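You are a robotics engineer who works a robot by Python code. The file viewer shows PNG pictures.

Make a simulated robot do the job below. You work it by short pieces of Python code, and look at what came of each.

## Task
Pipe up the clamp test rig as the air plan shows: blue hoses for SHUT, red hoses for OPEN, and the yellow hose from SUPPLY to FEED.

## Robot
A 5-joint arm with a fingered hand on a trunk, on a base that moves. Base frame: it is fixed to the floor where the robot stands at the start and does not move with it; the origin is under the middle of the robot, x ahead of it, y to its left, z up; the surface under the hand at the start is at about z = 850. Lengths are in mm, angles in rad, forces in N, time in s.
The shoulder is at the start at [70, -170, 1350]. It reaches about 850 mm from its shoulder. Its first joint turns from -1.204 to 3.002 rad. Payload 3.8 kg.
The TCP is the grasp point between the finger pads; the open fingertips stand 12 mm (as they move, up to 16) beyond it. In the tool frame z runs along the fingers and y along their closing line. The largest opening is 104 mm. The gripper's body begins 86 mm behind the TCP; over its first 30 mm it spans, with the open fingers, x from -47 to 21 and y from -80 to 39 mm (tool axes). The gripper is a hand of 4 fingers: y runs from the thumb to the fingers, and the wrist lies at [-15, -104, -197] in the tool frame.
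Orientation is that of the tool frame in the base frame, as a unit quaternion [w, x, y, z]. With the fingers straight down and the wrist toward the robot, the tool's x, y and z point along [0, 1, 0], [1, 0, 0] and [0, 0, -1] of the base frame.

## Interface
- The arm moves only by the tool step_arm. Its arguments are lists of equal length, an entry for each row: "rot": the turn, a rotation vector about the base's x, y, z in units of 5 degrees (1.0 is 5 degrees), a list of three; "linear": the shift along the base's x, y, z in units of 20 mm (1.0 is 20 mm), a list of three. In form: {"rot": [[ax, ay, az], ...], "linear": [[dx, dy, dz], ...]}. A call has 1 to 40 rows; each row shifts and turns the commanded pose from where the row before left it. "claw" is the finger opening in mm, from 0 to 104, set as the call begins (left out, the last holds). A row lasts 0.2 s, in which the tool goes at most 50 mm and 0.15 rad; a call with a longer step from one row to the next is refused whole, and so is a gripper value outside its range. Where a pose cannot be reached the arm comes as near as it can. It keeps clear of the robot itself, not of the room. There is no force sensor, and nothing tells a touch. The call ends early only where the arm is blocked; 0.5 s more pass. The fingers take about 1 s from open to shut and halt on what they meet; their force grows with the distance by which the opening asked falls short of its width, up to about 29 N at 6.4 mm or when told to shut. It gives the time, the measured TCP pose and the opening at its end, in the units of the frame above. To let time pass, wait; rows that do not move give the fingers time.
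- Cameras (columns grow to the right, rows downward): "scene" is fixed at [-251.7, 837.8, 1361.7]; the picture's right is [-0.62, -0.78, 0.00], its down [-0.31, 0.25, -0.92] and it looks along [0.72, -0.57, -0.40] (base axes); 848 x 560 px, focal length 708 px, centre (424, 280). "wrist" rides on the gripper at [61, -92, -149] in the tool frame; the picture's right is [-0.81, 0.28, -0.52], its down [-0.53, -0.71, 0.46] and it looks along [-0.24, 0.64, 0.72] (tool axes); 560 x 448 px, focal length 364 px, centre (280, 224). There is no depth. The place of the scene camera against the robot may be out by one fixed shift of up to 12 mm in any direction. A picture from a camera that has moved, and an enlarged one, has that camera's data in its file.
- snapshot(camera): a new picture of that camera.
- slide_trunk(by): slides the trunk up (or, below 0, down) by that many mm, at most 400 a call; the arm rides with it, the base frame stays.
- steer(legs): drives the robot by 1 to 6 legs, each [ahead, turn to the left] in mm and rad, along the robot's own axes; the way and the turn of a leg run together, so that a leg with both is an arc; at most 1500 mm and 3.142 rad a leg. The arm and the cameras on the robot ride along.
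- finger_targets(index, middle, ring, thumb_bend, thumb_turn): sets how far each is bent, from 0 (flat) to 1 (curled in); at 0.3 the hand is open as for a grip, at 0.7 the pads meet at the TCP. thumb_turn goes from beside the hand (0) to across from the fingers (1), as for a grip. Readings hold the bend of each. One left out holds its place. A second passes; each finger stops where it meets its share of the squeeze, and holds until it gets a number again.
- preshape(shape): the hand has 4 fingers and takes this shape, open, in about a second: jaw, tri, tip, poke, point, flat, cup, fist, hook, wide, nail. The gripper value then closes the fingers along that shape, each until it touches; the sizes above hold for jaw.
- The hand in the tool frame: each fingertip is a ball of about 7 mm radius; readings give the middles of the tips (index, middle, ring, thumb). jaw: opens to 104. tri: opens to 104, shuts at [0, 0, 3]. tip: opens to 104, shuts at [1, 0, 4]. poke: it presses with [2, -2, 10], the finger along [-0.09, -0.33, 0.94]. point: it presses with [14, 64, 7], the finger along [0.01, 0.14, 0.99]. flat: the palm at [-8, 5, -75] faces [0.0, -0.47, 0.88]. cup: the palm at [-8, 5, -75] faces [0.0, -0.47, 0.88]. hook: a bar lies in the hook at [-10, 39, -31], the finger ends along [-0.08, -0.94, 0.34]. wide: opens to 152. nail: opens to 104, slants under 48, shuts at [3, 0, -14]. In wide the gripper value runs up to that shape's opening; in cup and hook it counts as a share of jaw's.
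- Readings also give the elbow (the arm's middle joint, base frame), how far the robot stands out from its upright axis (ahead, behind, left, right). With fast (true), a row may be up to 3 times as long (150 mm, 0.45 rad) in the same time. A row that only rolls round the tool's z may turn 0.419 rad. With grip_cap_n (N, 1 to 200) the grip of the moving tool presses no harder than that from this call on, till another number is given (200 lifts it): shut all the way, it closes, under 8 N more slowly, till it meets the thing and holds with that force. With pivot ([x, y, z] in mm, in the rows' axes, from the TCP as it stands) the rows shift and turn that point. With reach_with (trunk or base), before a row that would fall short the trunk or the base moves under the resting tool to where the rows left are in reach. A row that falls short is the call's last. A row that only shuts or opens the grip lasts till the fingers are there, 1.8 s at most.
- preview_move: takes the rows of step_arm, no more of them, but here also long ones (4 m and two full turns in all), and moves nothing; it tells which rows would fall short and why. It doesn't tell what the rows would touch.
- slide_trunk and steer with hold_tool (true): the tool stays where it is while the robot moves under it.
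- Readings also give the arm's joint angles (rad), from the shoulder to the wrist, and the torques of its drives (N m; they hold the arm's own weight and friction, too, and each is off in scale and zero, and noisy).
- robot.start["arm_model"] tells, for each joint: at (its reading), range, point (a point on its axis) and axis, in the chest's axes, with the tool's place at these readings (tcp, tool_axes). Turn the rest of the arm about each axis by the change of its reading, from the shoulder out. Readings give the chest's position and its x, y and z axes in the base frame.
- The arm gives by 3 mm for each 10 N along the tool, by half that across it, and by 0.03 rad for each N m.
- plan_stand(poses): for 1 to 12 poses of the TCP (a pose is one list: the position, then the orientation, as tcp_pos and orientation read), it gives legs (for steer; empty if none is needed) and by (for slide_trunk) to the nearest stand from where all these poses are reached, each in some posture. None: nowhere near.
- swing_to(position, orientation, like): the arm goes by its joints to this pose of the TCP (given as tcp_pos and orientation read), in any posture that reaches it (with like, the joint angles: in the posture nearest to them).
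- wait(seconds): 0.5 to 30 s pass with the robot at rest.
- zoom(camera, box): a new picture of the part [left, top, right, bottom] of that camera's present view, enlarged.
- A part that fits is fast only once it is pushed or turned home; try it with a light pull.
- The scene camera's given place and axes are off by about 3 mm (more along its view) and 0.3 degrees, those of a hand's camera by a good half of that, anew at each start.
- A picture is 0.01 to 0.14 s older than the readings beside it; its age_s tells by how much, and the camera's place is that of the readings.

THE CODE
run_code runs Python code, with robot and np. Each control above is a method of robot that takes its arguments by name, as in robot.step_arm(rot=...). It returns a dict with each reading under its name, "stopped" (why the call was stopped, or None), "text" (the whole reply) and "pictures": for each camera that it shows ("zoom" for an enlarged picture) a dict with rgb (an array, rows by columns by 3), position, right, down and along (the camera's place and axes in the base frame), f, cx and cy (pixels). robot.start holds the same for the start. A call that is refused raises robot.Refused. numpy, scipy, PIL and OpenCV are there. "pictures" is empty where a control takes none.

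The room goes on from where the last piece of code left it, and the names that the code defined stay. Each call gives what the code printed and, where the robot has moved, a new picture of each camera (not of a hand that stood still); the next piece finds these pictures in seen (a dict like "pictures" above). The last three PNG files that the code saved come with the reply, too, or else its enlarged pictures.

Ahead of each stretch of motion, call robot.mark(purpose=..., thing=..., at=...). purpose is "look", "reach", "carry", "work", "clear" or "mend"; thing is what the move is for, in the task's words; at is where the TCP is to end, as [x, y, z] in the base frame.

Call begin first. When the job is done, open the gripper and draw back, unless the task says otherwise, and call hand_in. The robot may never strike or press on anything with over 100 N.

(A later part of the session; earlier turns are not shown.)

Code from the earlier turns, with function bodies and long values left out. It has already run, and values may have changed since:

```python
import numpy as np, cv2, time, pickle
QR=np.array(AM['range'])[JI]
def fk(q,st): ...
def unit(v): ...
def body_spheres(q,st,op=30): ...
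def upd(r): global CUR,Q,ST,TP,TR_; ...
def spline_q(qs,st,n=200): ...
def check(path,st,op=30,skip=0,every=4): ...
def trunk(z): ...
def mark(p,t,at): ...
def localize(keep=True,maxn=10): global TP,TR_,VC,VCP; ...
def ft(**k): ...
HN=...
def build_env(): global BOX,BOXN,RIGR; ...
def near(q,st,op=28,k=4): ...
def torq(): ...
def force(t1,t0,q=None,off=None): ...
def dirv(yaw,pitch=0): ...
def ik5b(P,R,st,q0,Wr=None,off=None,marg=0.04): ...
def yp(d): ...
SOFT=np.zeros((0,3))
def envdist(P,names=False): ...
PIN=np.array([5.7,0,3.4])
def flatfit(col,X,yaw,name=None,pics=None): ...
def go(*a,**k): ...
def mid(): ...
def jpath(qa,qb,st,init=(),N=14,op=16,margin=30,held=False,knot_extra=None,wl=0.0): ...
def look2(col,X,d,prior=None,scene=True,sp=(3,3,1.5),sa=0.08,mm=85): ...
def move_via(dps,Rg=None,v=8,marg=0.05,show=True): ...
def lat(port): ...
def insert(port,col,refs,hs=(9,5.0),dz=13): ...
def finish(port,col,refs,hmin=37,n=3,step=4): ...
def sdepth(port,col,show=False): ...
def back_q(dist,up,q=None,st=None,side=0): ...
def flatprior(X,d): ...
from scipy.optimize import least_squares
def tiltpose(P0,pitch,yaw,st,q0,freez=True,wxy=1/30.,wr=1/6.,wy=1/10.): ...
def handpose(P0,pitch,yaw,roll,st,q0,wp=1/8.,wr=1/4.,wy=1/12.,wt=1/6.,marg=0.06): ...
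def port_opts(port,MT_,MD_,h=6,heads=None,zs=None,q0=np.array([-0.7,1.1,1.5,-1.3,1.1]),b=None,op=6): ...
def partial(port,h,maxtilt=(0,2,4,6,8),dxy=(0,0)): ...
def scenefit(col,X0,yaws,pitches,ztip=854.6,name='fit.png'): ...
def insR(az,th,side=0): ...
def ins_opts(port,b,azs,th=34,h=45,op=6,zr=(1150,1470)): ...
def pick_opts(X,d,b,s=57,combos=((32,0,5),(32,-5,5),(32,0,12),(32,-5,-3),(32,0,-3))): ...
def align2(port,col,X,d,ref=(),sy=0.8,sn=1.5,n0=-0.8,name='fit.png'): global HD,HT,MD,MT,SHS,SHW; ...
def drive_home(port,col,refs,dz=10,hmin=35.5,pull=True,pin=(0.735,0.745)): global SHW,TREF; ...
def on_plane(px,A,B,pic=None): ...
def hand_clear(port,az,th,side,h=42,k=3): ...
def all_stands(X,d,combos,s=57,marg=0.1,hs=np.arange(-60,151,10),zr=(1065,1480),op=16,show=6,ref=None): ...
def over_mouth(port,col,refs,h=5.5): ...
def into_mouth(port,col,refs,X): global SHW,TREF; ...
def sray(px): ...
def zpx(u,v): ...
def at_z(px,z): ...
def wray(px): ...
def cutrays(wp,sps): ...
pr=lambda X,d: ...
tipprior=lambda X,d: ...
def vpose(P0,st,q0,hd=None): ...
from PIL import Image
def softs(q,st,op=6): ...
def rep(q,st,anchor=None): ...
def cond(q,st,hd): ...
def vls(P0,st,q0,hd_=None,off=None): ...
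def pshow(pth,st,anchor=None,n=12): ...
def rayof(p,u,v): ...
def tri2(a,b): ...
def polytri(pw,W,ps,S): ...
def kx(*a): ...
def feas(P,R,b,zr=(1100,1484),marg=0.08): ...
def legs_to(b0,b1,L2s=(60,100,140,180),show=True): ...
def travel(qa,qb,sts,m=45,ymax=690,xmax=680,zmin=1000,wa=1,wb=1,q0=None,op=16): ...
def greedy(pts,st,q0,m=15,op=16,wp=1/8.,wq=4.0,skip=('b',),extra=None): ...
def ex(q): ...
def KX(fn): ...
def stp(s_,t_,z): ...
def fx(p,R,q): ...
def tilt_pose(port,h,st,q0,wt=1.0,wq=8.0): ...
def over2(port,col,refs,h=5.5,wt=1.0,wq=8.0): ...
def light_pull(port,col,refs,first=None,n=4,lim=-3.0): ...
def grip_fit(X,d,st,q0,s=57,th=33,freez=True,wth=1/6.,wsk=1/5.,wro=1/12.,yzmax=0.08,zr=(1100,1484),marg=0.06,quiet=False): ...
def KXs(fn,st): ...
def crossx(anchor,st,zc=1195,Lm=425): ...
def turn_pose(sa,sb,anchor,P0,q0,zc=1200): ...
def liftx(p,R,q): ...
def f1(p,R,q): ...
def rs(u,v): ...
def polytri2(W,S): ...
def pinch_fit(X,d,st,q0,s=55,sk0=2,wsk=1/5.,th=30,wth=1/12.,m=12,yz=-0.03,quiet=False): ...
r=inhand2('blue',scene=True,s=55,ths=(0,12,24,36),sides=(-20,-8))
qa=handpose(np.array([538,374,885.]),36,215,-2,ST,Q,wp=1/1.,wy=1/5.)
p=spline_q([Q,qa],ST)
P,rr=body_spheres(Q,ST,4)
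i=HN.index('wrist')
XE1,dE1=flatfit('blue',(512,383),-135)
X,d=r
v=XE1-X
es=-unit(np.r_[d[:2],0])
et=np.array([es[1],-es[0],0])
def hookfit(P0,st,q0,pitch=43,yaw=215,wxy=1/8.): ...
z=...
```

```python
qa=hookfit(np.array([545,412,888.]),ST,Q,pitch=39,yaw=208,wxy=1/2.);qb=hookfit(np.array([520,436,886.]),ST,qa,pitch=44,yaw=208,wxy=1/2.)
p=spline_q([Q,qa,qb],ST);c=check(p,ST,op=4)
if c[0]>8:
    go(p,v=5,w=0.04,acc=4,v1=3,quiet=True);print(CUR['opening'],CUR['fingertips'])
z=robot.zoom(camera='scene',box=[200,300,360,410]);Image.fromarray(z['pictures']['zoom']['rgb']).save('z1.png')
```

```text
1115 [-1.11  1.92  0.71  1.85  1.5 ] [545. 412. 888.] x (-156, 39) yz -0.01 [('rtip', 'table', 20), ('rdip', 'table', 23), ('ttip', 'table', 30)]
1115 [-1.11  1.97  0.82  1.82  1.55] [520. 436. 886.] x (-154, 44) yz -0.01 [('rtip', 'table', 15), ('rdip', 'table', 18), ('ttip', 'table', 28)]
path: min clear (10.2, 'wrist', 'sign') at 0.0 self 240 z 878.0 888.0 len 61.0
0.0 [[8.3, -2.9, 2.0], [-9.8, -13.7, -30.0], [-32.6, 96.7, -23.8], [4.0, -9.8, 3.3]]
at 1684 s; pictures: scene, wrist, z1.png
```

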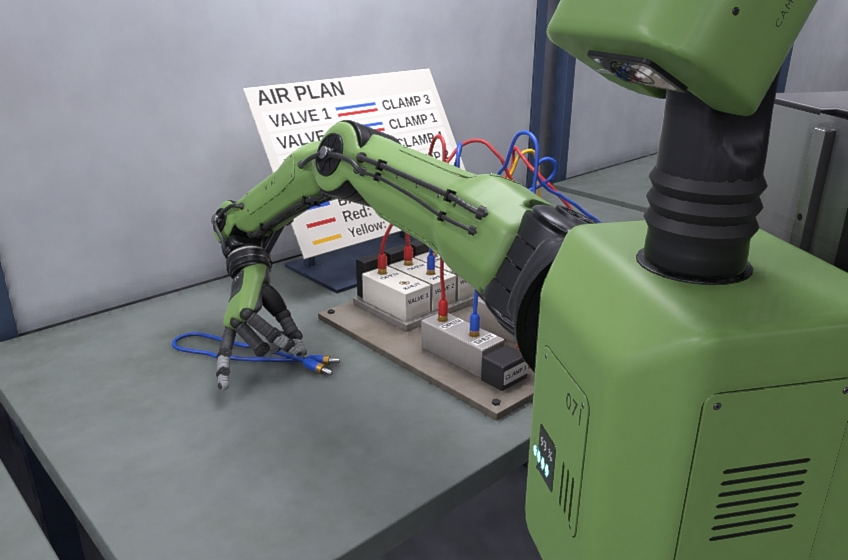

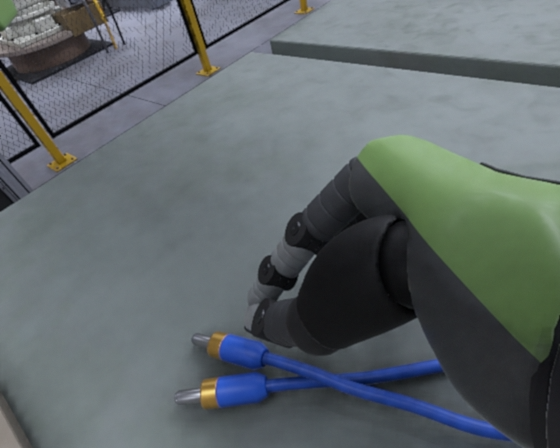

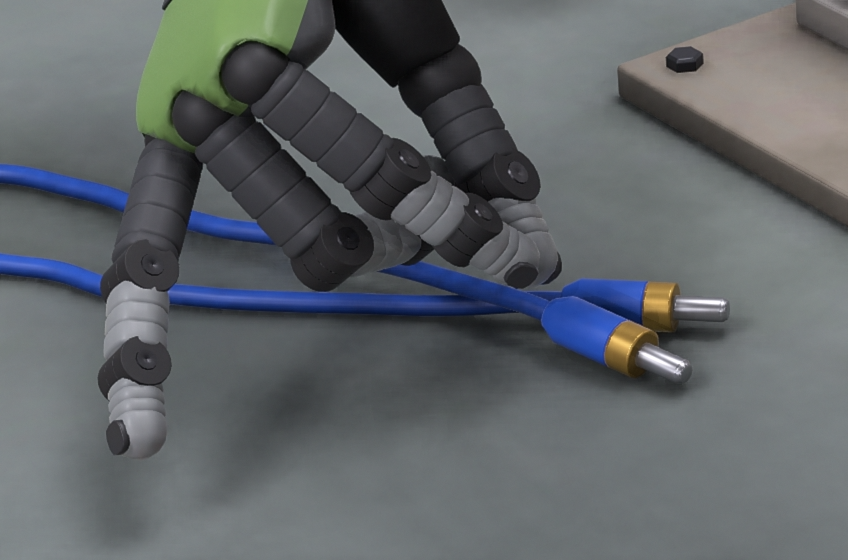

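```python
mark('mend','blue hose plug, grip anew',[530,415,860])
ft(index=.66,thumb_bend=.675)
o,dd=rs(331,372);X0=o+dd*(857-o[2])/dd[2];print(X0)
XU,dU=scenefit('blue',X0,(-165,-158,-150),(-4,0),ztip=857)
XL,dL=flatfit('blue',(508,376),-132)
SHW=np.zeros(3)
XUw,dUw=look2('blue',XU,dU,prior=flatprior,scene=False,sp=(5,5,1.5),sa=0.12)
XLw,dLw=look2('blue',XL,dL,prior=flatprior,scene=False,sp=(5,5,1.5),sa=0.12)
es=-unit(np.r_[dUw[:2],0]);et=np.array([es[1],-es[0],0])
for s2 in (0,15,42,48,60,80): v=XLw-dLw*s2-XUw;print(s2,round(v@es,1),round(v@et,1))
z=robot.zoom(camera='wrist',box=[160,290,440,447]);Image.fromarray(z['pictures']['zoom']['rgb']).save('z2.png')
```

```text
{'index': 0.66, 'thumb_bend': 0.675} t 1684.5 fingers op 9.3 bend [0.66, 0.86, 0.01, 0.67, 1.0] [[6.0, 11.9, 4.1], [-9.8, -13.7, -30.0], [-32.6, 96.7, -23.8], [4.4, -12.1, 3.9]] 
[485.72 400.48 857.  ]
62 [483.4 399.7 856.9] (-160, -5)
62 [483.4 399.7 856.9] (-160, -5)
62 [483.4 399.7 856.9] (-160, -5)
62 [483.4 399.7 856.9] (-160, -5)
fit n [62] err 0.1 tip [483.4, 399.7, 856.9] yaw -159.8 pitch -5.0
fit n [49] err 0.04 tip [504.4, 373.2, 857.7] yaw -132.4 pitch -0.6
fit n [63] err 0.04 tip [486.3, 400.3, 855.8] yaw -159.4 pitch -6.4
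  theta 50.3 side 6.3 {'i': [44.6, 33.3, 24.2], 'm': [83.6, 11.9, 33.8], 'r': [81.1, 122.7, 12.3], 't': [48.5, 9.6, 23.1]} op 9.3
fit n [64] err 0.06 tip [506.4, 374.5, 857.6] yaw -134.5 pitch -1.1
  theta 45.3 side -18.6 {'i': [56.7, 44.6, 27.1], 'm': [82.0, 9.0, 39.8], 'r': [128.3, 109.9, 19.3], 't': [50.2, 21.4, 26.1]} op 9.3
0 9.7 31.2
15 23.3 24.9
42 47.8 13.5
48 53.2 11.0
60 64.1 6.0
80 82.3 -2.5
at 1685 s; pictures: scene, wrist, fit.png, z2.png
```

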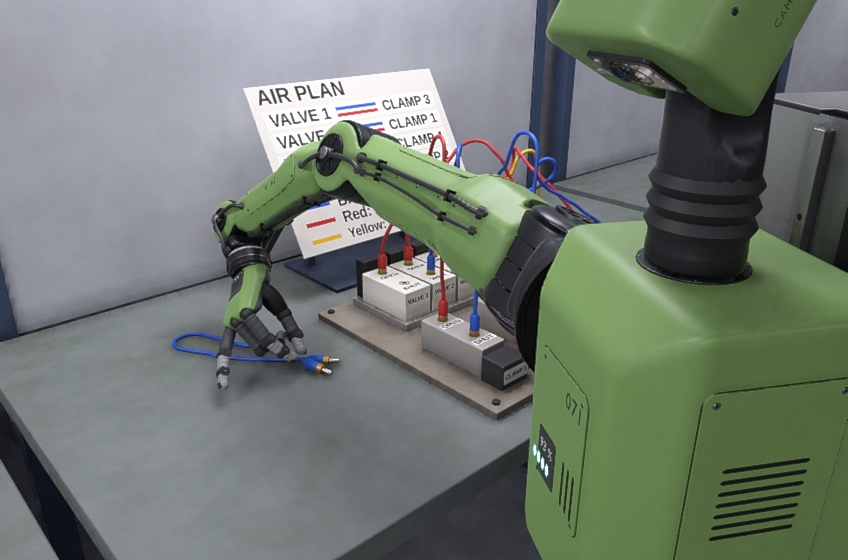

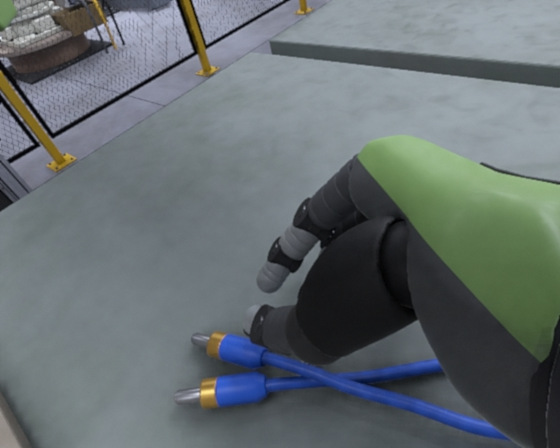

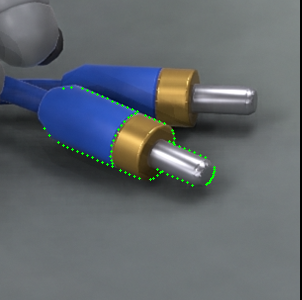

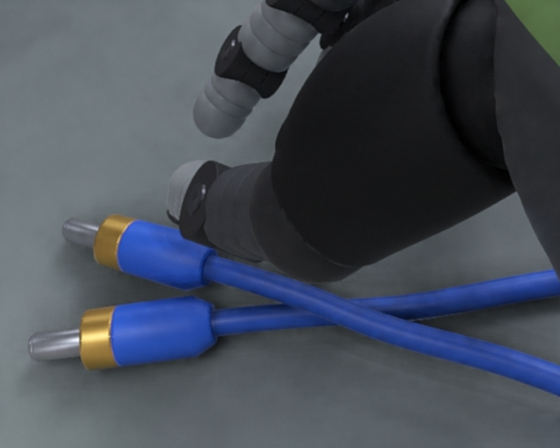

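```python
XU,dU=XUw,dUw;es=-unit(np.r_[dU[:2],0]);et=np.array([es[1],-es[0],0]);print(es,et)
def stp(s_,t_,z): return np.r_[(XU+es*s_+et*t_)[:2],z]
m=mid();off=TR_.T@(m-TP)
qa=handpose(stp(57,0,876),26,203,-4,ST,Q,wp=1/0.5,wy=1/6.,wr=1/2.)
p=spline_q([Q,qa],ST);c=check(p,ST,op=9)
go(p,v=8,w=0.06,acc=4,v1=3,quiet=True)
XU,dU=look2('blue',XU,dU,prior=flatprior,scene=False,sp=(5,5,1.5),sa=0.12)
T=np.array(CUR['fingertips']);print([(TP+TR_@T[i]).round(1) for i in (0,3,2)])
```

```text
[ 0.94  0.35 -0.  ] [ 0.35 -0.94  0.  ]
[-1.09  1.9   0.77  1.75  1.58] [540. 420. 876.] x (-163, 40) z (-158, -50) roll -2.0
path: min clear (7.6, 'rtip', 'table') at 1.0 self 241 z 875.0 884.0 len 28.0
fit n [73] err 0.08 tip [486.0, 401.2, 856.2] yaw -159.6 pitch -6.1
  theta 46.6 side -0.8 {'i': [59.9, 10.7, 12.9], 'm': [95.2, -15.4, 24.8], 'r': [107.9, 94.9, 4.0], 't': [62.0, -13.6, 12.1]} op 9.7
[array([536.6, 432.1, 874.9]), array([547.1, 410.1, 875.3]), array([553.3, 527.7, 867.6])]
at 1686 s; pictures: scene, wrist, 3763_zoom.png
```

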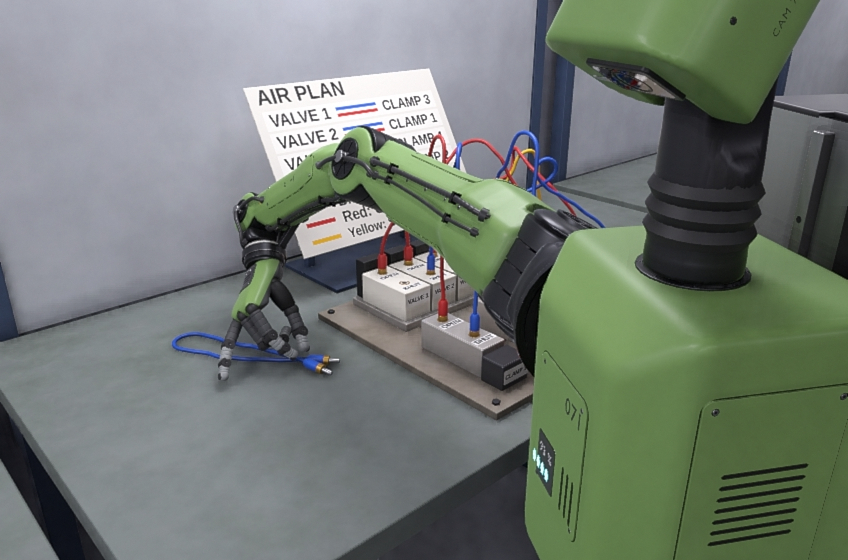

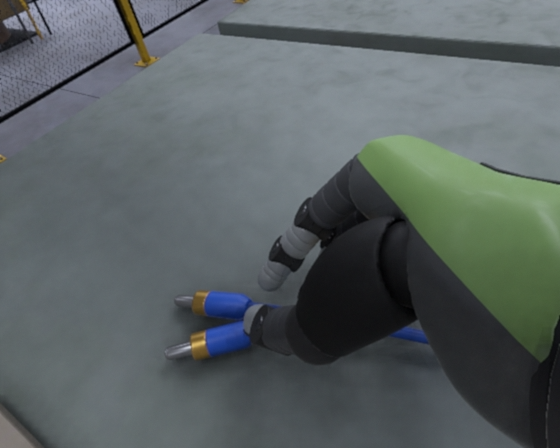

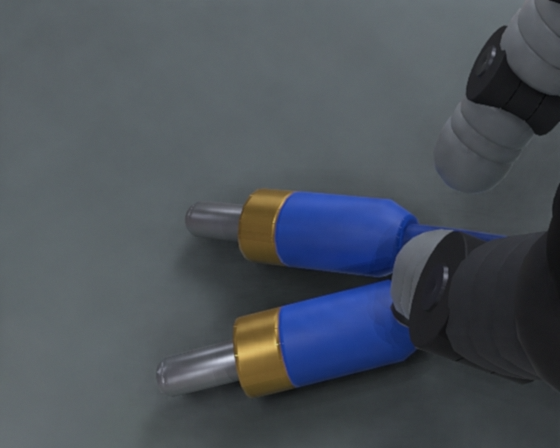

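```python
es=-unit(np.r_[dU[:2],0]);et=np.array([es[1],-es[0],0])
for z in (1114,1150,1190,1230):
    st=np.r_[ST[:3],z];print(z,end=' ');q=handpose(stp(56,-10,861),28,203,-2,st,Q,wp=1/0.5,wy=1/6.,wr=1/1.5,wt=1/3.,marg=0.045);t,R,_,_=fk(q,st);print('     ring dz',round((R@(np.array([-32.6,96.7,-23.8])-PIN))[2],1),[(n[0],n[1],round(n[2])) for n in near(q,st,9,14) if n[1]!='table'][:1])
```

```text
1114 [-1.11  1.93  0.82  1.72  1.48] [535. 430. 861.] x (-155, 37) z (-155, -53) roll -0.0
     ring dz -1.8 []
1150 [-1.11  1.89  0.89  1.56  1.45] [535. 430. 861.] x (-159, 33) z (-157, -57) roll -1.0
     ring dz 0.7 []
1190 [-1.11  1.85  0.98  1.37  1.41] [535. 430. 861.] x (-162, 28) z (-159, -62) roll -1.0
     ring dz 3.6 []
1230 [-1.11  1.8   1.08  1.16  1.37] [535. 430. 861.] x (-166, 22) z (-159, -68) roll -3.0
     ring dz 6.5 []
at 1686 s; pictures: none, as the robot has not moved
```

```python
T0_=torq();qs=[Q]
for s_,t_,z_ in ((56,-1,868),(55.5,-7.5,865.3),(55.5,-13,861.8),(55.5,-13,860.8)):
    qs.append(handpose(stp(s_,t_,z_),30,204,1,ST,qs[-1],wp=1/0.2,wy=1/6.,wr=1/1.0,wt=1/3.,marg=0.045))
go(spline_q(qs,ST),v=3.5,w=0.04,acc=4,v1=3,quiet=True);print(force(torq(),T0_)[0],mid())
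XU2,dU2=look2('blue',XU-et*5,dirv(-152,-5),prior=flatprior,scene=False,sp=(5,5,1.5),sa=0.15)
z=robot.zoom(camera='wrist',box=[150,240,340,390]);Image.fromarray(z['pictures']['zoom']['rgb']).save('z2.png')
z=robot.zoom(camera='scene',box=[250,325,350,395]);Image.fromarray(z['pictures']['zoom']['rgb']).save('z1.png')
```

```text
[-1.11  1.92  0.78  1.77  1.43] [538. 422. 868.] x (-153, 36) z (-156, -54) roll 2.0
[-1.11  1.93  0.81  1.75  1.43] [535. 428. 865.] x (-152, 36) z (-155, -54) roll 2.0
[-1.1   1.94  0.83  1.72  1.44] [533. 433. 862.] x (-152, 36) z (-155, -54) roll 1.0
[-1.1   1.94  0.83  1.72  1.43] [533. 433. 861.] x (-152, 36) z (-155, -54) roll 1.0
[ 0.2 -1.3  6.2] [532.91 434.48 861.69]
fit n [36] err 0.13 tip [490.4, 399.1, 860.4] yaw -145.8 pitch 6.9
  theta 28.7 side -6.8 {'i': [54.4, 16.7, 6.7], 'm': [81.4, -12.3, 29.1], 'r': [111.4, 95.3, 12.7], 't': [54.5, -5.1, 8.6]} op 7.3
at 1688 s; pictures: scene, wrist, z2.png, z1.png
```

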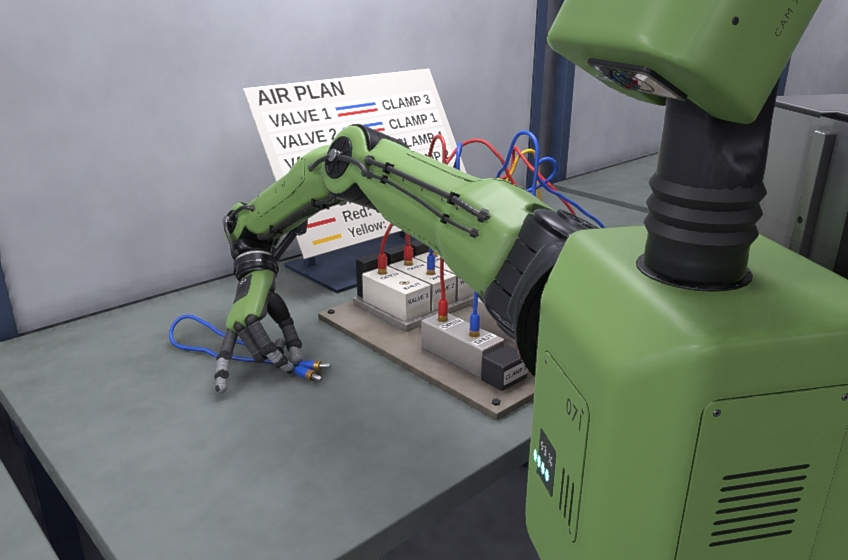

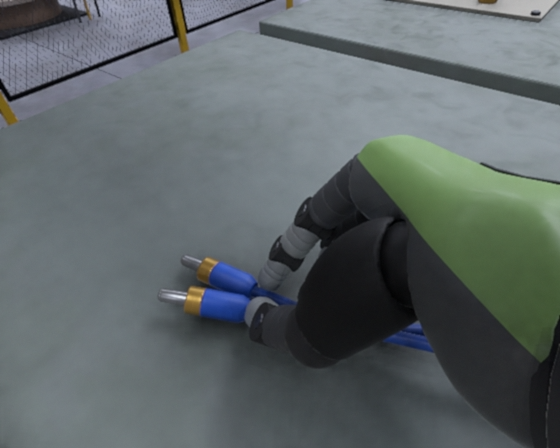

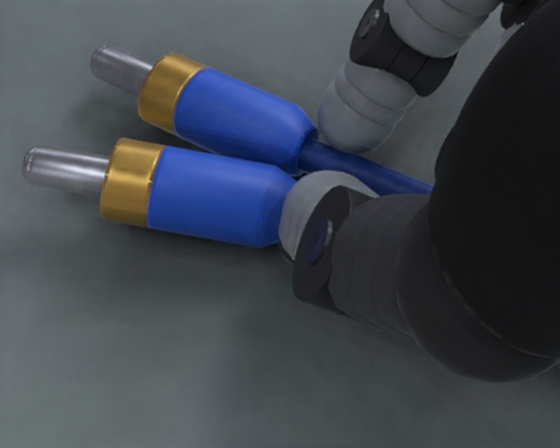

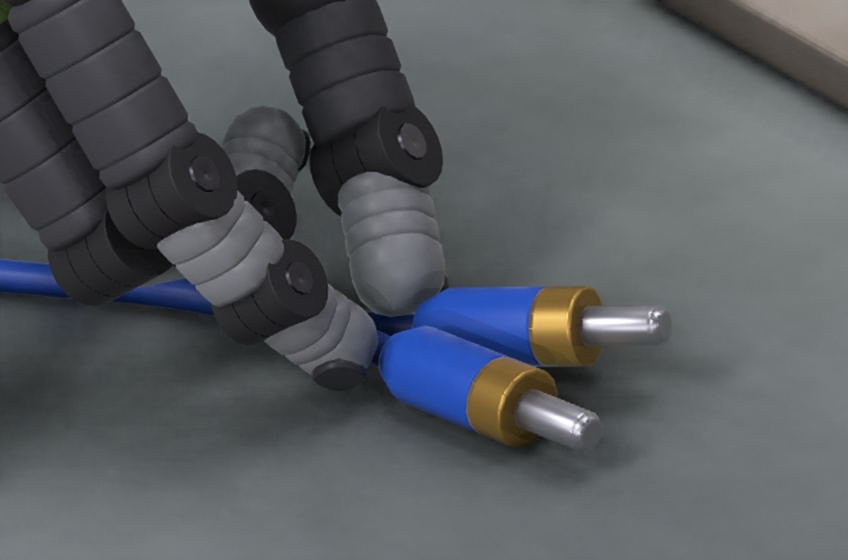

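```python
ft(index=.5)
e2=unit(np.r_[-TR_[:2,1],0]);print(e2)
move_via([e2*9,e2*18+[0,0,0.3]],v=3.5,marg=0.04);print(force(torq(),T0_)[0],mid())
z=robot.zoom(camera='wrist',box=[130,210,360,390]);Image.fromarray(z['pictures']['zoom']['rgb']).save('z2.png')
z=robot.zoom(camera='scene',box=[250,325,350,395]);Image.fromarray(z['pictures']['zoom']['rgb']).save('z1.png')
```

```text
{'index': 0.5} t 1689.8 fingers op 27.3 bend [0.5, 0.86, 0.01, 0.62, 1.0] [[5.7, 32.8, 4.2], [-9.8, -13.7, -30.0], [-32.6, 96.7, -23.8], [5.1, -9.1, 1.1]] 
[ 0.45 -0.89  0.  ]
err [-0.7  0.8  0.9] [-1.11  1.91  0.78  1.75  1.4 ] [('rtip', 'table', -4.0), ('rdip', 'table', -0.2)]
[-1.   0.8  1.2] [537.07 428.41 859.35]
at 1692 s; pictures: scene, wrist, z2.png, z1.png
```

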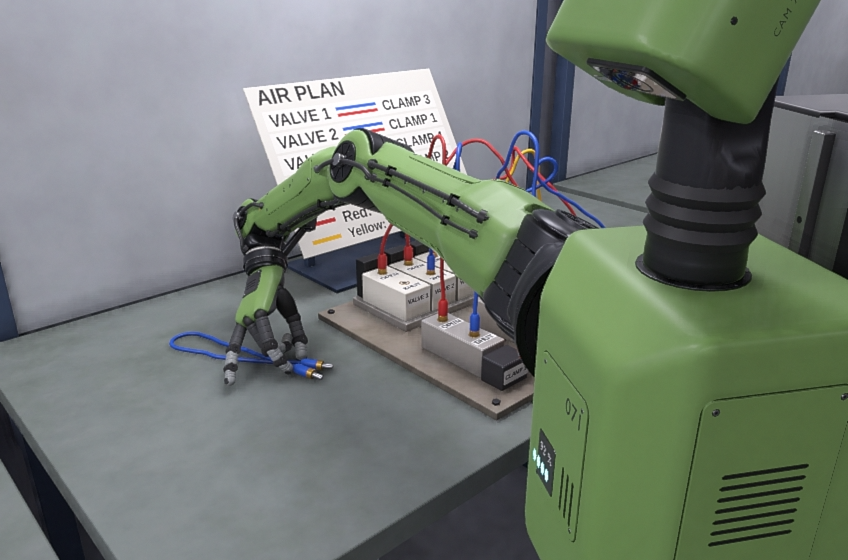

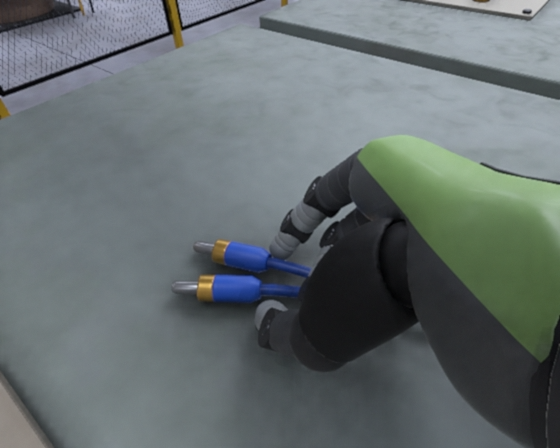

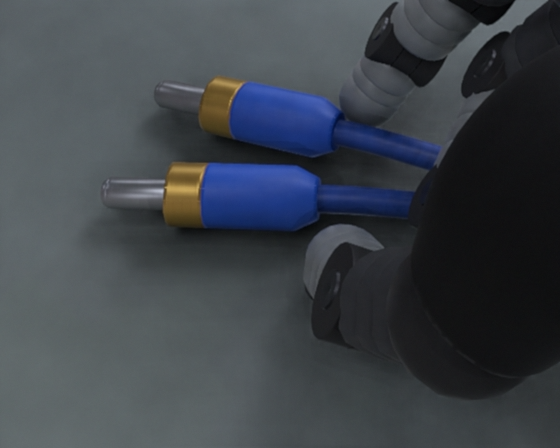

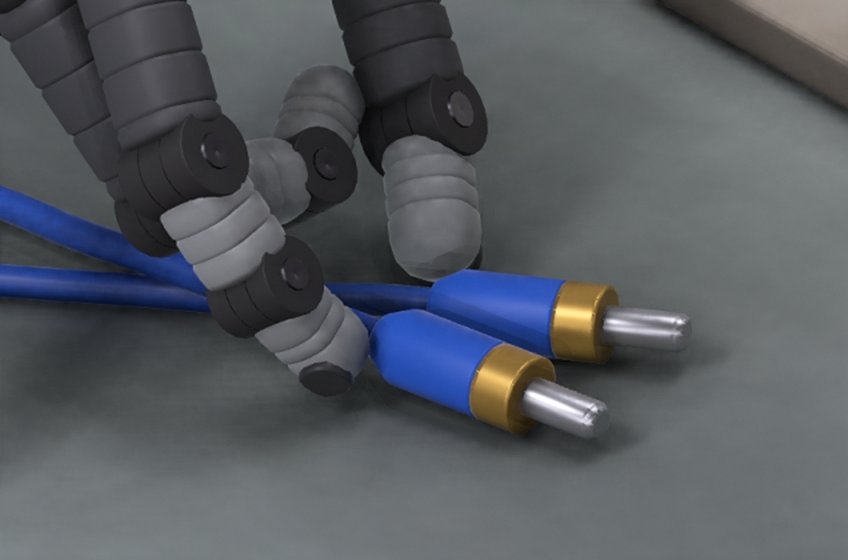

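```python
move_via([[0,0,8],[-12,-5,17]],v=7,marg=0.04);ft(index=.665,thumb_bend=.68)
o,dd=rs(321,377);X0=o+dd*(857-o[2])/dd[2]
XU,dU=scenefit('blue',X0,(-160,-152,-145),(-3,0),ztip=857.5,name=None)
o,dd=rs(331,366);X0=o+dd*(857-o[2])/dd[2];XL,dL=flatfit('blue',X0,-138)
dsh=np.array([2.5,1.,0])
es=-unit(np.r_[dU[:2],0]);et=np.array([es[1],-es[0],0])
for s2 in (0,15,42,60): v=XL-dL*s2-XU;print(s2,round(v@es,1),round(v@et,1))
XU=XU+dsh;qa=handpose(stp(7,0,872),25,205,1,ST,Q,wp=1/0.3,wy=1/6.,wr=1/1.0,wt=1/6.,marg=0.045)
print(near(qa,ST,8,3))
```

```text
err [-0.9 -4.6 -0.7] [-1.09  1.9   0.78  1.84  1.42] [('rtip', 'table', 10.3), ('rdip', 'table', 14.7)]
{'index': 0.665, 'thumb_bend': 0.68} t 1694.4 fingers op 8.9 bend [0.66, 0.86, 0.01, 0.68, 0.99] [[6.3, 12.4, 4.0], [-8.8, -13.6, -29.7], [-32.6, 96.7, -23.8], [4.4, -12.2, 3.4]] 
54 [479.8 416.9 857.5] (-157, -4)
54 [479.8 416.9 857.5] (-157, -4)
54 [479.8 416.9 857.5] (-157, -4)
54 [479.8 416.9 857.5] (-157, -4)
fit n [54] err 0.05 tip [479.8, 416.9, 857.5] yaw -157.1 pitch -4.0
fit n [56] err 0.09 tip [495.9, 389.6, 858.1] yaw -140.8 pitch 0.2
0 4.2 31.4
15 18.6 27.1
42 44.5 19.5
60 61.8 14.4
[-1.11  1.9   0.92  1.81  1.6 ] [489. 421. 872.] x (-154, 51) z (-157, -39) roll 2.0
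[('rtip', 'table', -2.9), ('rdip', 'table', -0.3), ('rpip', 'table', 10.9)]
at 1694 s; pictures: scene, wrist, 3777_zoom.png, 3778_zoom.png
```

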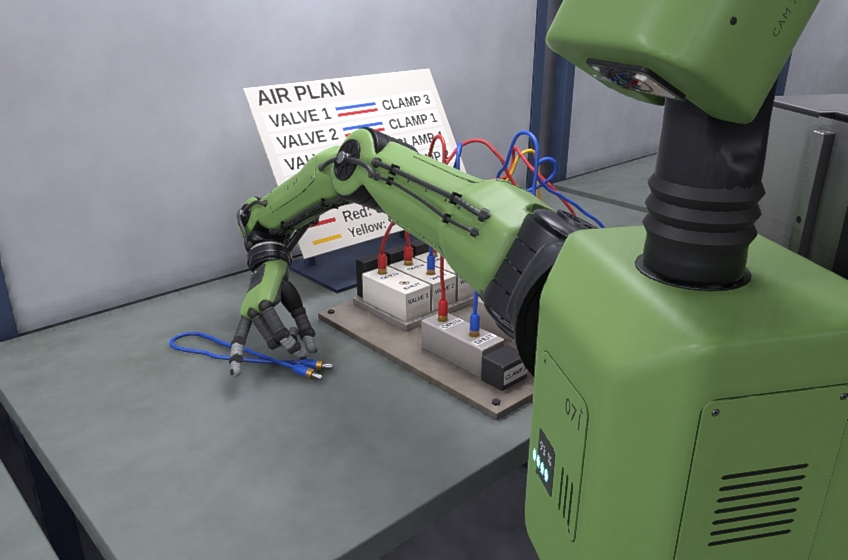

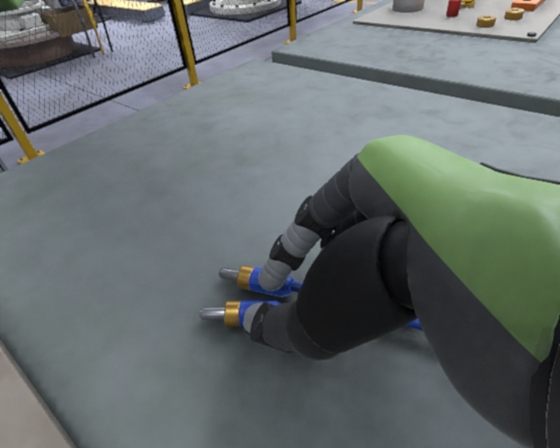

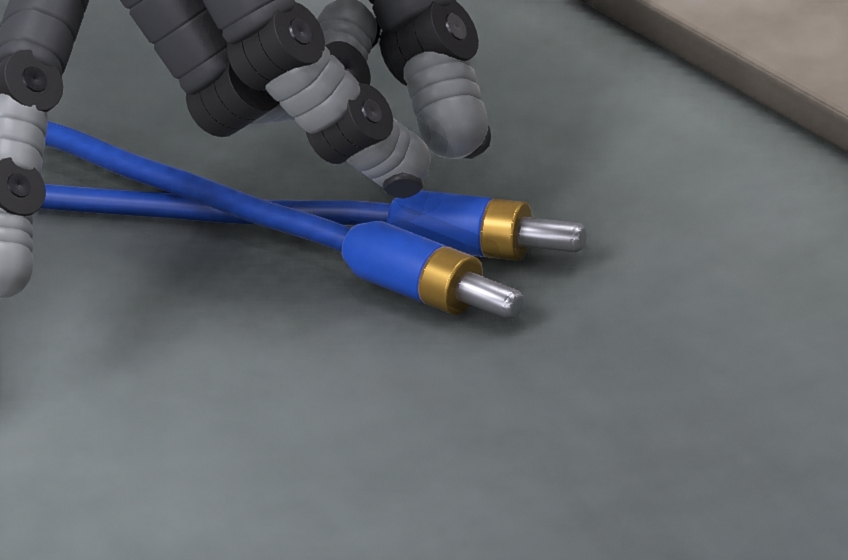

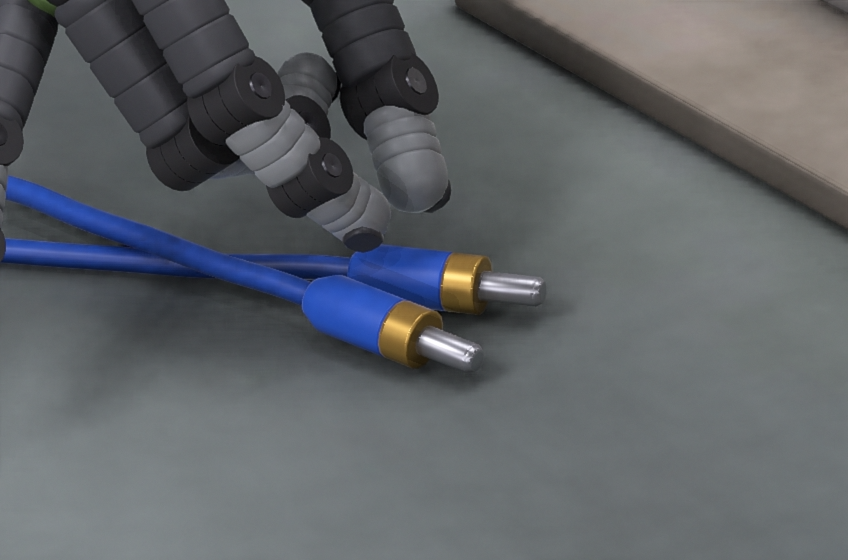

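```python
RF=np.array([-32.6,96.7,-23.8])
def rollfit(G,d,st,q0,yz=-0.22,rdz=-0.5):
    def res(q):
        t,R,_,_=fk(q,st);v=R.T@d;P,r=body_spheres(q,st,8);dd=np.linalg.norm(P[:,None]-SOFT[None],axis=2).min(1)-r-3
        return np.r_[(t+R@PIN-G)*3,(np.degrees(np.arcsin(v[1]))+2)/5,(R[2,1]-yz)*25,max(0,rdz-(R@(RF-PIN))[2])/1.0,(np.degrees(np.arctan2(v[2],v[0]))-25)/15,np.maximum(0,10-dd)/8]
    q=least_squares(res,np.clip(q0,QR[:,0]+.06,QR[:,1]-.06),bounds=(QR[:,0]+.05,QR[:,1]-.05)).x;t,R,_,_=fk(q,st);v=R.T@d
    print(round(st[3]),q.round(2),'th',round(np.degrees(np.arctan2(v[2],v[0]))),'skew',round(np.degrees(np.arcsin(v[1]))),'roll',round(np.degrees(np.arcsin(R[2,1]))),'ringdz',round((R@(RF-PIN))[2],1),[(n[0],n[1],round(n[2])) for n in near(q,st,8,14) if n[1]!='table'][:1]);return q
for z in (1240,1270,1300,1330):
    q=rollfit(stp(56,0,860.7),dU,np.r_[ST[:3],z],np.array([-1.05,1.7,1.2,0.9,1.2]))
```

```text
1240 [-1.1   1.8   1.12  1.05  1.5 ] th 29 skew -15 roll -6 ringdz -0.2 []
1270 [-1.1   1.76  1.21  0.87  1.37] th 21 skew -13 roll -5 ringdz 7.5 []
1300 [-1.1   1.73  1.32  0.67  1.17] th 10 skew -9 roll -5 ringdz 14.7 []
1330 [-1.1   1.69  1.47  0.36  0.91] th -3 skew -4 roll -9 ringdz 16.7 []
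at 1694 s; pictures: none, as the robot has not moved
```

```python
def rollfit(G,d,st,q0,yz=-0.22,rdz=-0.5,wr=70,quiet=False):
    def res(q):
        t,R,_,_=fk(q,st);v=R.T@d
        return np.r_[(t+R@PIN-G)*3,(np.degrees(np.arcsin(v[1]))+2)/6,(R[2,1]-yz)*wr,max(0,rdz-(R@(RF-PIN))[2])/1.0,(np.degrees(np.arctan2(v[2],v[0]))-25)/15]
    q=least_squares(res,np.clip(q0,QR[:,0]+.06,QR[:,1]-.06),bounds=(QR[:,0]+.05,QR[:,1]-.05)).x;t,R,_,_=fk(q,st);v=R.T@d
    if not quiet: print(np.round(st[2:],2),q.round(2),'th',round(np.degrees(np.arctan2(v[2],v[0]))),'skew',round(np.degrees(np.arcsin(v[1]))),'roll',round(np.degrees(np.arcsin(R[2,1]))),'ringdz',round((R@(RF-PIN))[2],1),[(n[0],n[1],round(n[2])) for n in near(q,st,8,14) if n[1]!='table'][:1])
    return q
for h in (ST[2],1.03,0.97):
  for z in (1230,1270,1300,1330):
    q=rollfit(stp(56,0,860.7),dU,np.r_[ST[:2],h,z],np.array([-1.05,1.7,1.2,0.9,1.2]))
```

```text
[   1.1 1230. ] [-1.1   1.81  1.1   1.1   1.56] th 32 skew -16 roll -7 ringdz -3.6 []
[   1.1 1270. ] [-1.1   1.75  1.21  0.84  1.58] th 29 skew -24 roll -8 ringdz -2.1 []
[   1.1 1300. ] [-1.1   1.71  1.31  0.6   1.62] th 26 skew -32 roll -10 ringdz -0.7 []
[   1.1 1330. ] [-1.1   1.69  1.48  0.35  0.96] th -2 skew -6 roll -9 ringdz 16.0 []
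[   1.03 1230.  ] [-1.1   1.92  1.19  0.99  1.53] th 28 skew -14 roll -8 ringdz -2.7 []
[   1.03 1270.  ] [-1.1   1.87  1.31  0.7   1.57] th 24 skew -24 roll -10 ringdz -1.0 []
[   1.03 1300.  ] [-1.1   1.84  1.45  0.44  1.34] th 11 skew -19 roll -9 ringdz 8.6 []
[   1.03 1330.  ] [-1.1   1.77  1.68  0.07  0.39] th -26 skew 16 roll -20 ringdz 4.1 []
[   0.97 1230.  ] [-1.1   2.02  1.26  0.9   1.49] th 23 skew -11 roll -10 ringdz -1.8 []
[   0.97 1270.  ] [-1.1   1.97  1.41  0.58  1.46] th 17 skew -18 roll -11 ringdz 2.6 []
[   0.97 1300.  ] [-1.1   1.94  1.58  0.25  1.04] th -3 skew -5 roll -13 ringdz 10.3 []
[   0.97 1330.  ] [-1.1   1.77  1.74 -0.29  2.56] th 132 skew -73 roll -11 ringdz -2.9 [('fa', 'arch', 47)]
at 1694 s; pictures: none, as the robot has not moved
```

```python
trunk(1240);ft(index=.635,thumb_bend=.69)
qg=rollfit(stp(57.5,-1.5,861.5),dU,ST,np.array([-1.1,1.8,1.12,1.05,1.5]),wr=30,rdz=-1);t,R,_,_=fk(qg,ST)
qp=ik5b(t+R@PIN+[0,0,13],R,ST,qg,None,PIN,0.045)[0]
p=jpath(Q,qp,ST,op=8,margin=10);c=check(p,ST,op=8)
if c[0]>5:
    go(p,v=12,w=0.08,acc=4,v1=3,quiet=True)
    XU,dU=look2('blue',XU,dU,prior=flatprior,scene=False,sp=(4,4,1.5),sa=0.1);Xs,ds=scenefit('blue',XU-dsh,(-157,),(-4,),ztip=857.3,name=None)
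    print(CUR['fingertips'],mid())
    z=robot.zoom(camera='wrist',box=[130,230,360,410]);Image.fromarray(z['pictures']['zoom']['rgb']).save('z2.png')
    z=robot.zoom(camera='scene',box=[250,325,350,395]);Image.fromarray(z['pictures']['zoom']['rgb']).save('z1.png')
```

```text
t 1696.4 stopped None tcp [536.7, 414.6, 1000.7] op 9.1 st [-64.4, 398.7, 1.103, 1239.4] q [-1.09, 1.89, 0.78, 1.84, 1.43] model-meas [-0.8, 0.2, 1.2] 0.09
{'index': 0.635, 'thumb_bend': 0.69} t 1697.3 fingers op 11.1 bend [0.63, 0.86, 0.01, 0.7, 0.99] [[6.0, 15.4, 3.6], [-8.8, -13.6, -29.7], [-32.6, 96.7, -23.8], [3.7, -10.3, 3.7]] 
[   1.1 1239.5] [-1.1   1.8   1.12  1.05  1.52] th 30 skew -16 roll -6 ringdz -1.3 []
path: min clear (15.0, 'rtip', 'table') at 1.0 self 246 z 875.0 1003.0 len 131.0
fit n [60] err 0.06 tip [483.2, 416.9, 856.4] yaw -158.3 pitch -4.9
  theta 32.0 side -13.7 {'i': [60.6, 17.4, 13.0], 'm': [83.1, -17.9, 33.4], 'r': [125.7, 85.2, 15.8], 't': [56.4, -8.0, 11.7]} op 11.1
55 [480.3 416.7 857.2] (-157, -3)
fit n [59] err 0.09 tip [480.5, 416.7, 857.2] yaw -157.7 pitch -3.2
[[6.0, 15.4, 3.6], [-8.8, -13.6, -29.7], [-32.6, 96.7, -23.8], [3.7, -10.3, 3.7]] [534.18 443.73 873.07]
at 1701 s; pictures: scene, wrist, z2.png, z1.png
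```

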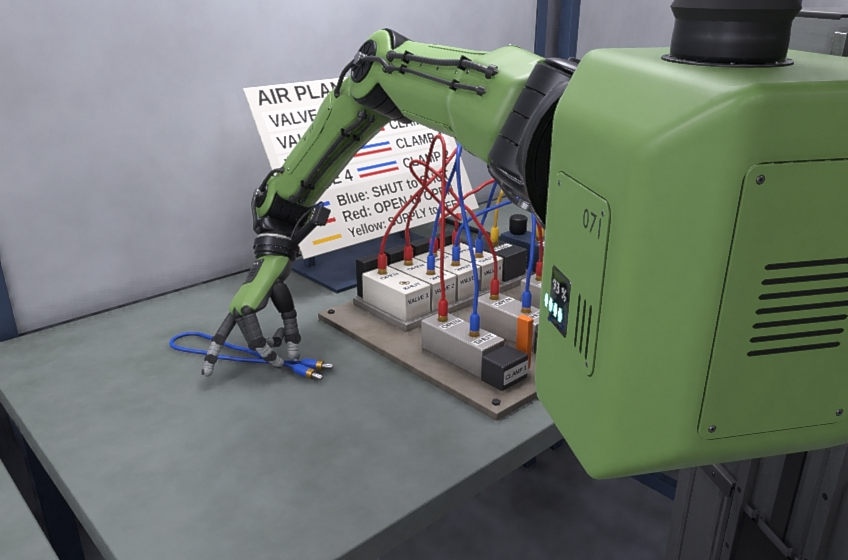

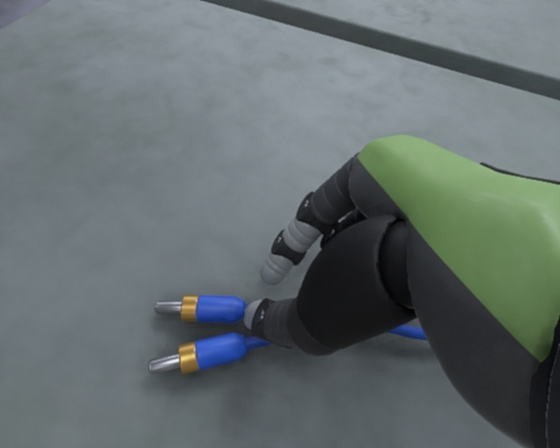

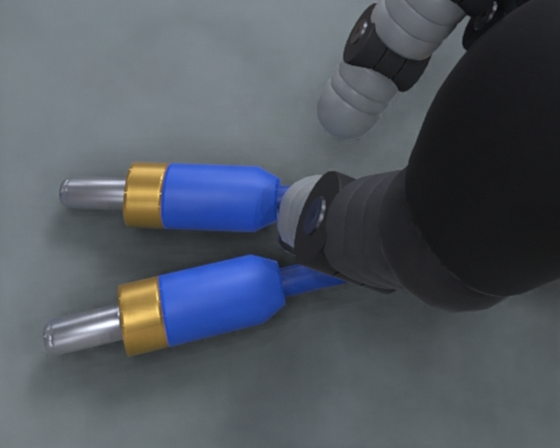

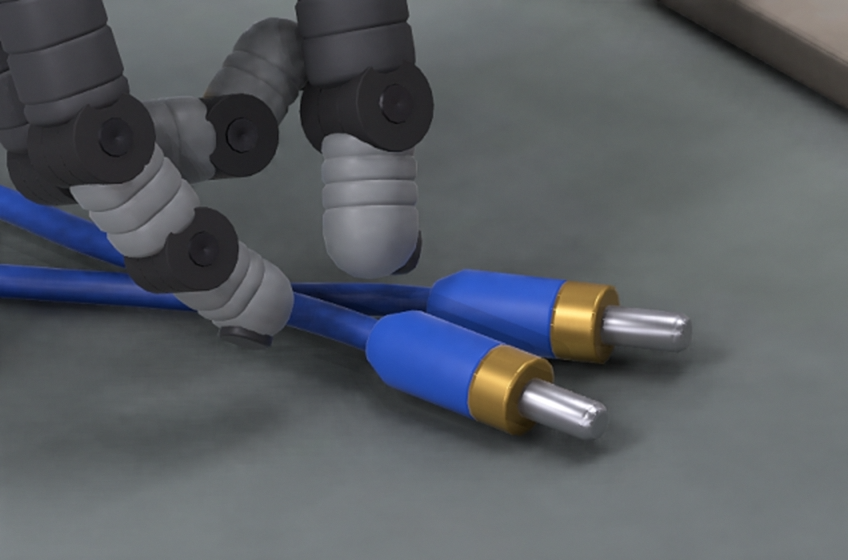

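```python
es=-unit(np.r_[dU[:2],0]);et=np.array([es[1],-es[0],0])
def tips_st():
    T=np.array(CUR['fingertips']);o=[]
    for i in (0,3,2): v=TP+TR_@T[i];o.append([round((v-XU)@es,1),round((v-XU)@et,1),round(v[2],1)])
    return np.array(o)
ts=tips_st();print(ts);dp=es*(55.5-ts[1,0])+et*(10.2-ts[1,1])+[0,0,862.3-ts[1,2]];print(dp)
T0_=torq();move_via([dp*[1,1,0.4],dp],v=4,marg=0.04);print(force(torq(),T0_)[0],tips_st())
X,d=look2('blue',XU,dU,prior=flatprior,scene=False,sp=(4,4,1.5),sa=0.1)
z=robot.zoom(camera='wrist',box=[130,230,360,410]);Image.fromarray(z['pictures']['zoom']['rgb']).save('z2.png')
z=robot.zoom(camera='scene',box=[250,325,350,395]);Image.fromarray(z['pictures']['zoom']['rgb']).save('z1.png')
```

```text
[[ 59.4 -18.8 872.4]
 [ 55.1   6.6 873.7]
 [124.8 -86.5 872.8]]
[  1.7  -3.2 -11.4]
err [0.5 1.9 0.5] [-1.1   1.8   1.11  1.07  1.51] [('itip', 'table', 3.3), ('rtip', 'table', 5.0)]
[1.1 0.1 6. ] [[ 60.1 -14.7 861.7]
 [ 55.3   9.7 864.9]
 [126.  -81.8 862. ]]
fit n [59] err 0.05 tip [483.6, 418.6, 856.1] yaw -159.0 pitch -5.2
  theta 30.7 side -13.4 {'i': [59.2, 13.9, 2.2], 'm': [81.4, -21.2, 23.2], 'r': [124.0, 82.0, 6.0], 't': [55.1, -10.8, 2.4]} op 11.0
at 1703 s; pictures: scene, wrist, z2.png, z1.png
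```

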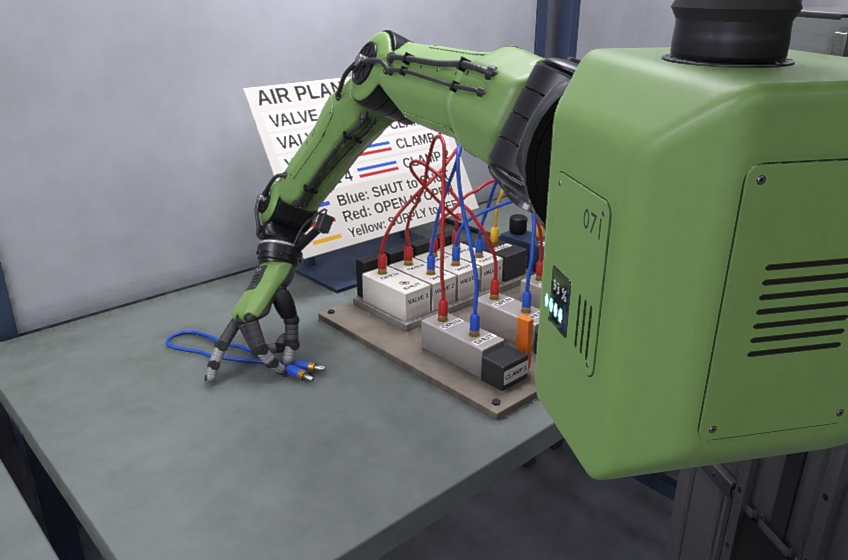

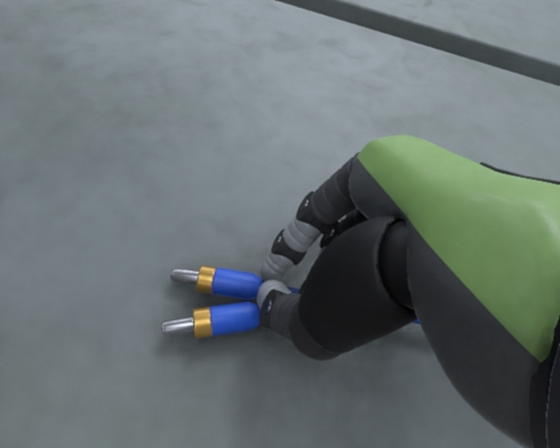

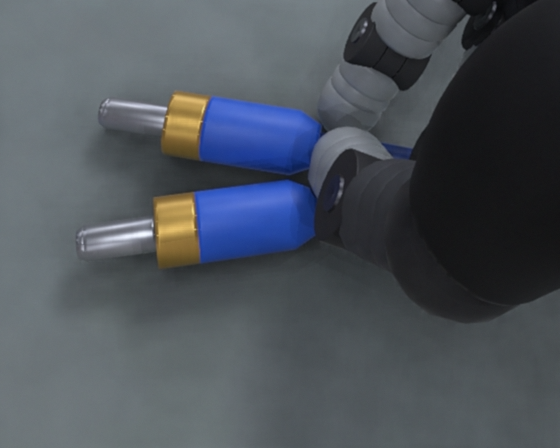

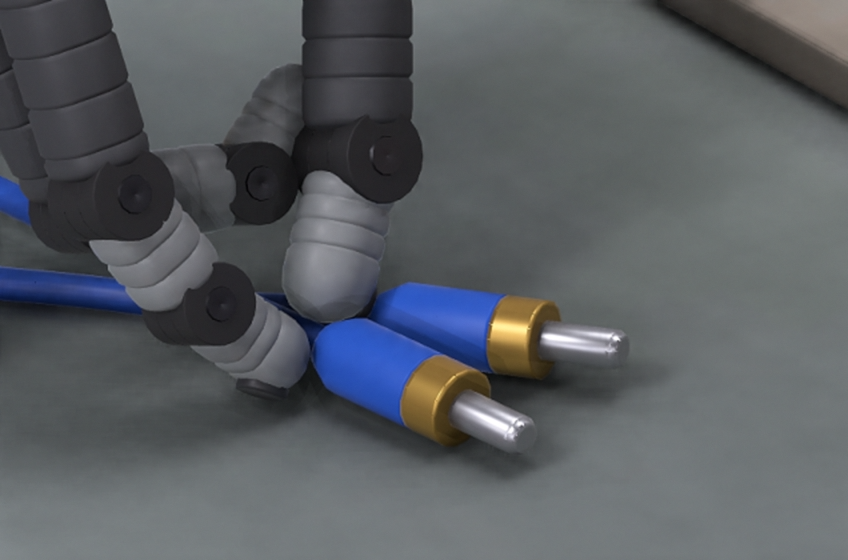

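```python
move_via([[0,0,7],[-6,-3,15]],v=7,marg=0.04);ft(index=.66,thumb_bend=.675)
p_=robot.snapshot(camera='scene')['pictures']['scene']
z=robot.zoom(camera='scene',box=[250,325,350,395]);Image.fromarray(z['pictures']['zoom']['rgb']).save('z1.png')
def stpos(u,v,z=857): o,dd=rs(u,v);return o+dd*(z-o[2])/dd[2]
XU,dU=scenefit('blue',stpos(313,379),(-162,-155,-148),(-3,0),ztip=857.5,name=None)
XL,dL=flatfit('blue',stpos(324,368),-140)
es=-unit(np.r_[dU[:2],0]);et=np.array([es[1],-es[0],0])
for s2 in (0,15,42,60): v=XL-dL*s2-XU;print(s2,round(v@es,1),round(v@et,1))
XU=XU+[2.8,0.3,0]
for z_ in (1240,1270,1300): q=rollfit(stp(7,0,858.5),unit(np.r_[dU[:2],0]),np.r_[ST[:3],z_],Q,yz=-0.02,wr=30,rdz=1)
```

```text
err [-0.9 -3.6 -1. ] [-1.1   1.8   1.08  1.17  1.53] [('rtip', 'table', 19.3), ('itip', 'table', 20.2)]
{'index': 0.66, 'thumb_bend': 0.675} t 1705.2 fingers op 10.1 bend [0.66, 0.86, 0.01, 0.67, 0.99] [[6.0, 11.9, 4.6], [-9.6, -14.1, -29.5], [-32.6, 96.7, -23.8], [4.3, -13.1, 2.7]] 
54 [484.8 429.9 857.4] (-164, -4)
54 [484.8 429.9 857.4] (-164, -4)
54 [484.8 429.9 857.4] (-164, -4)
54 [484.8 429.9 857.4] (-164, -4)
fit n [54] err 0.06 tip [484.8, 429.9, 857.4] yaw -164.2 pitch -4.1
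fit n [55] err 0.06 tip [497.8, 402.8, 858.2] yaw -144.7 pitch 0.5
0 5.2 29.6
15 19.3 24.6
42 44.8 15.6
60 61.7 9.6
[   1.1 1240. ] [-1.1   1.75  1.18  1.12  1.42] th 28 skew -4 roll -1 ringdz 5.0 []
[   1.1 1270. ] [-1.1   1.71  1.26  0.95  1.32] th 21 skew -4 roll -1 ringdz 10.6 []
[   1.1 1300. ] [-1.1   1.67  1.35  0.75  1.18] th 12 skew -3 roll -1 ringdz 16.5 [('fa', 'arch', 49)]
at 1705 s; pictures: scene, wrist, z1.png
```

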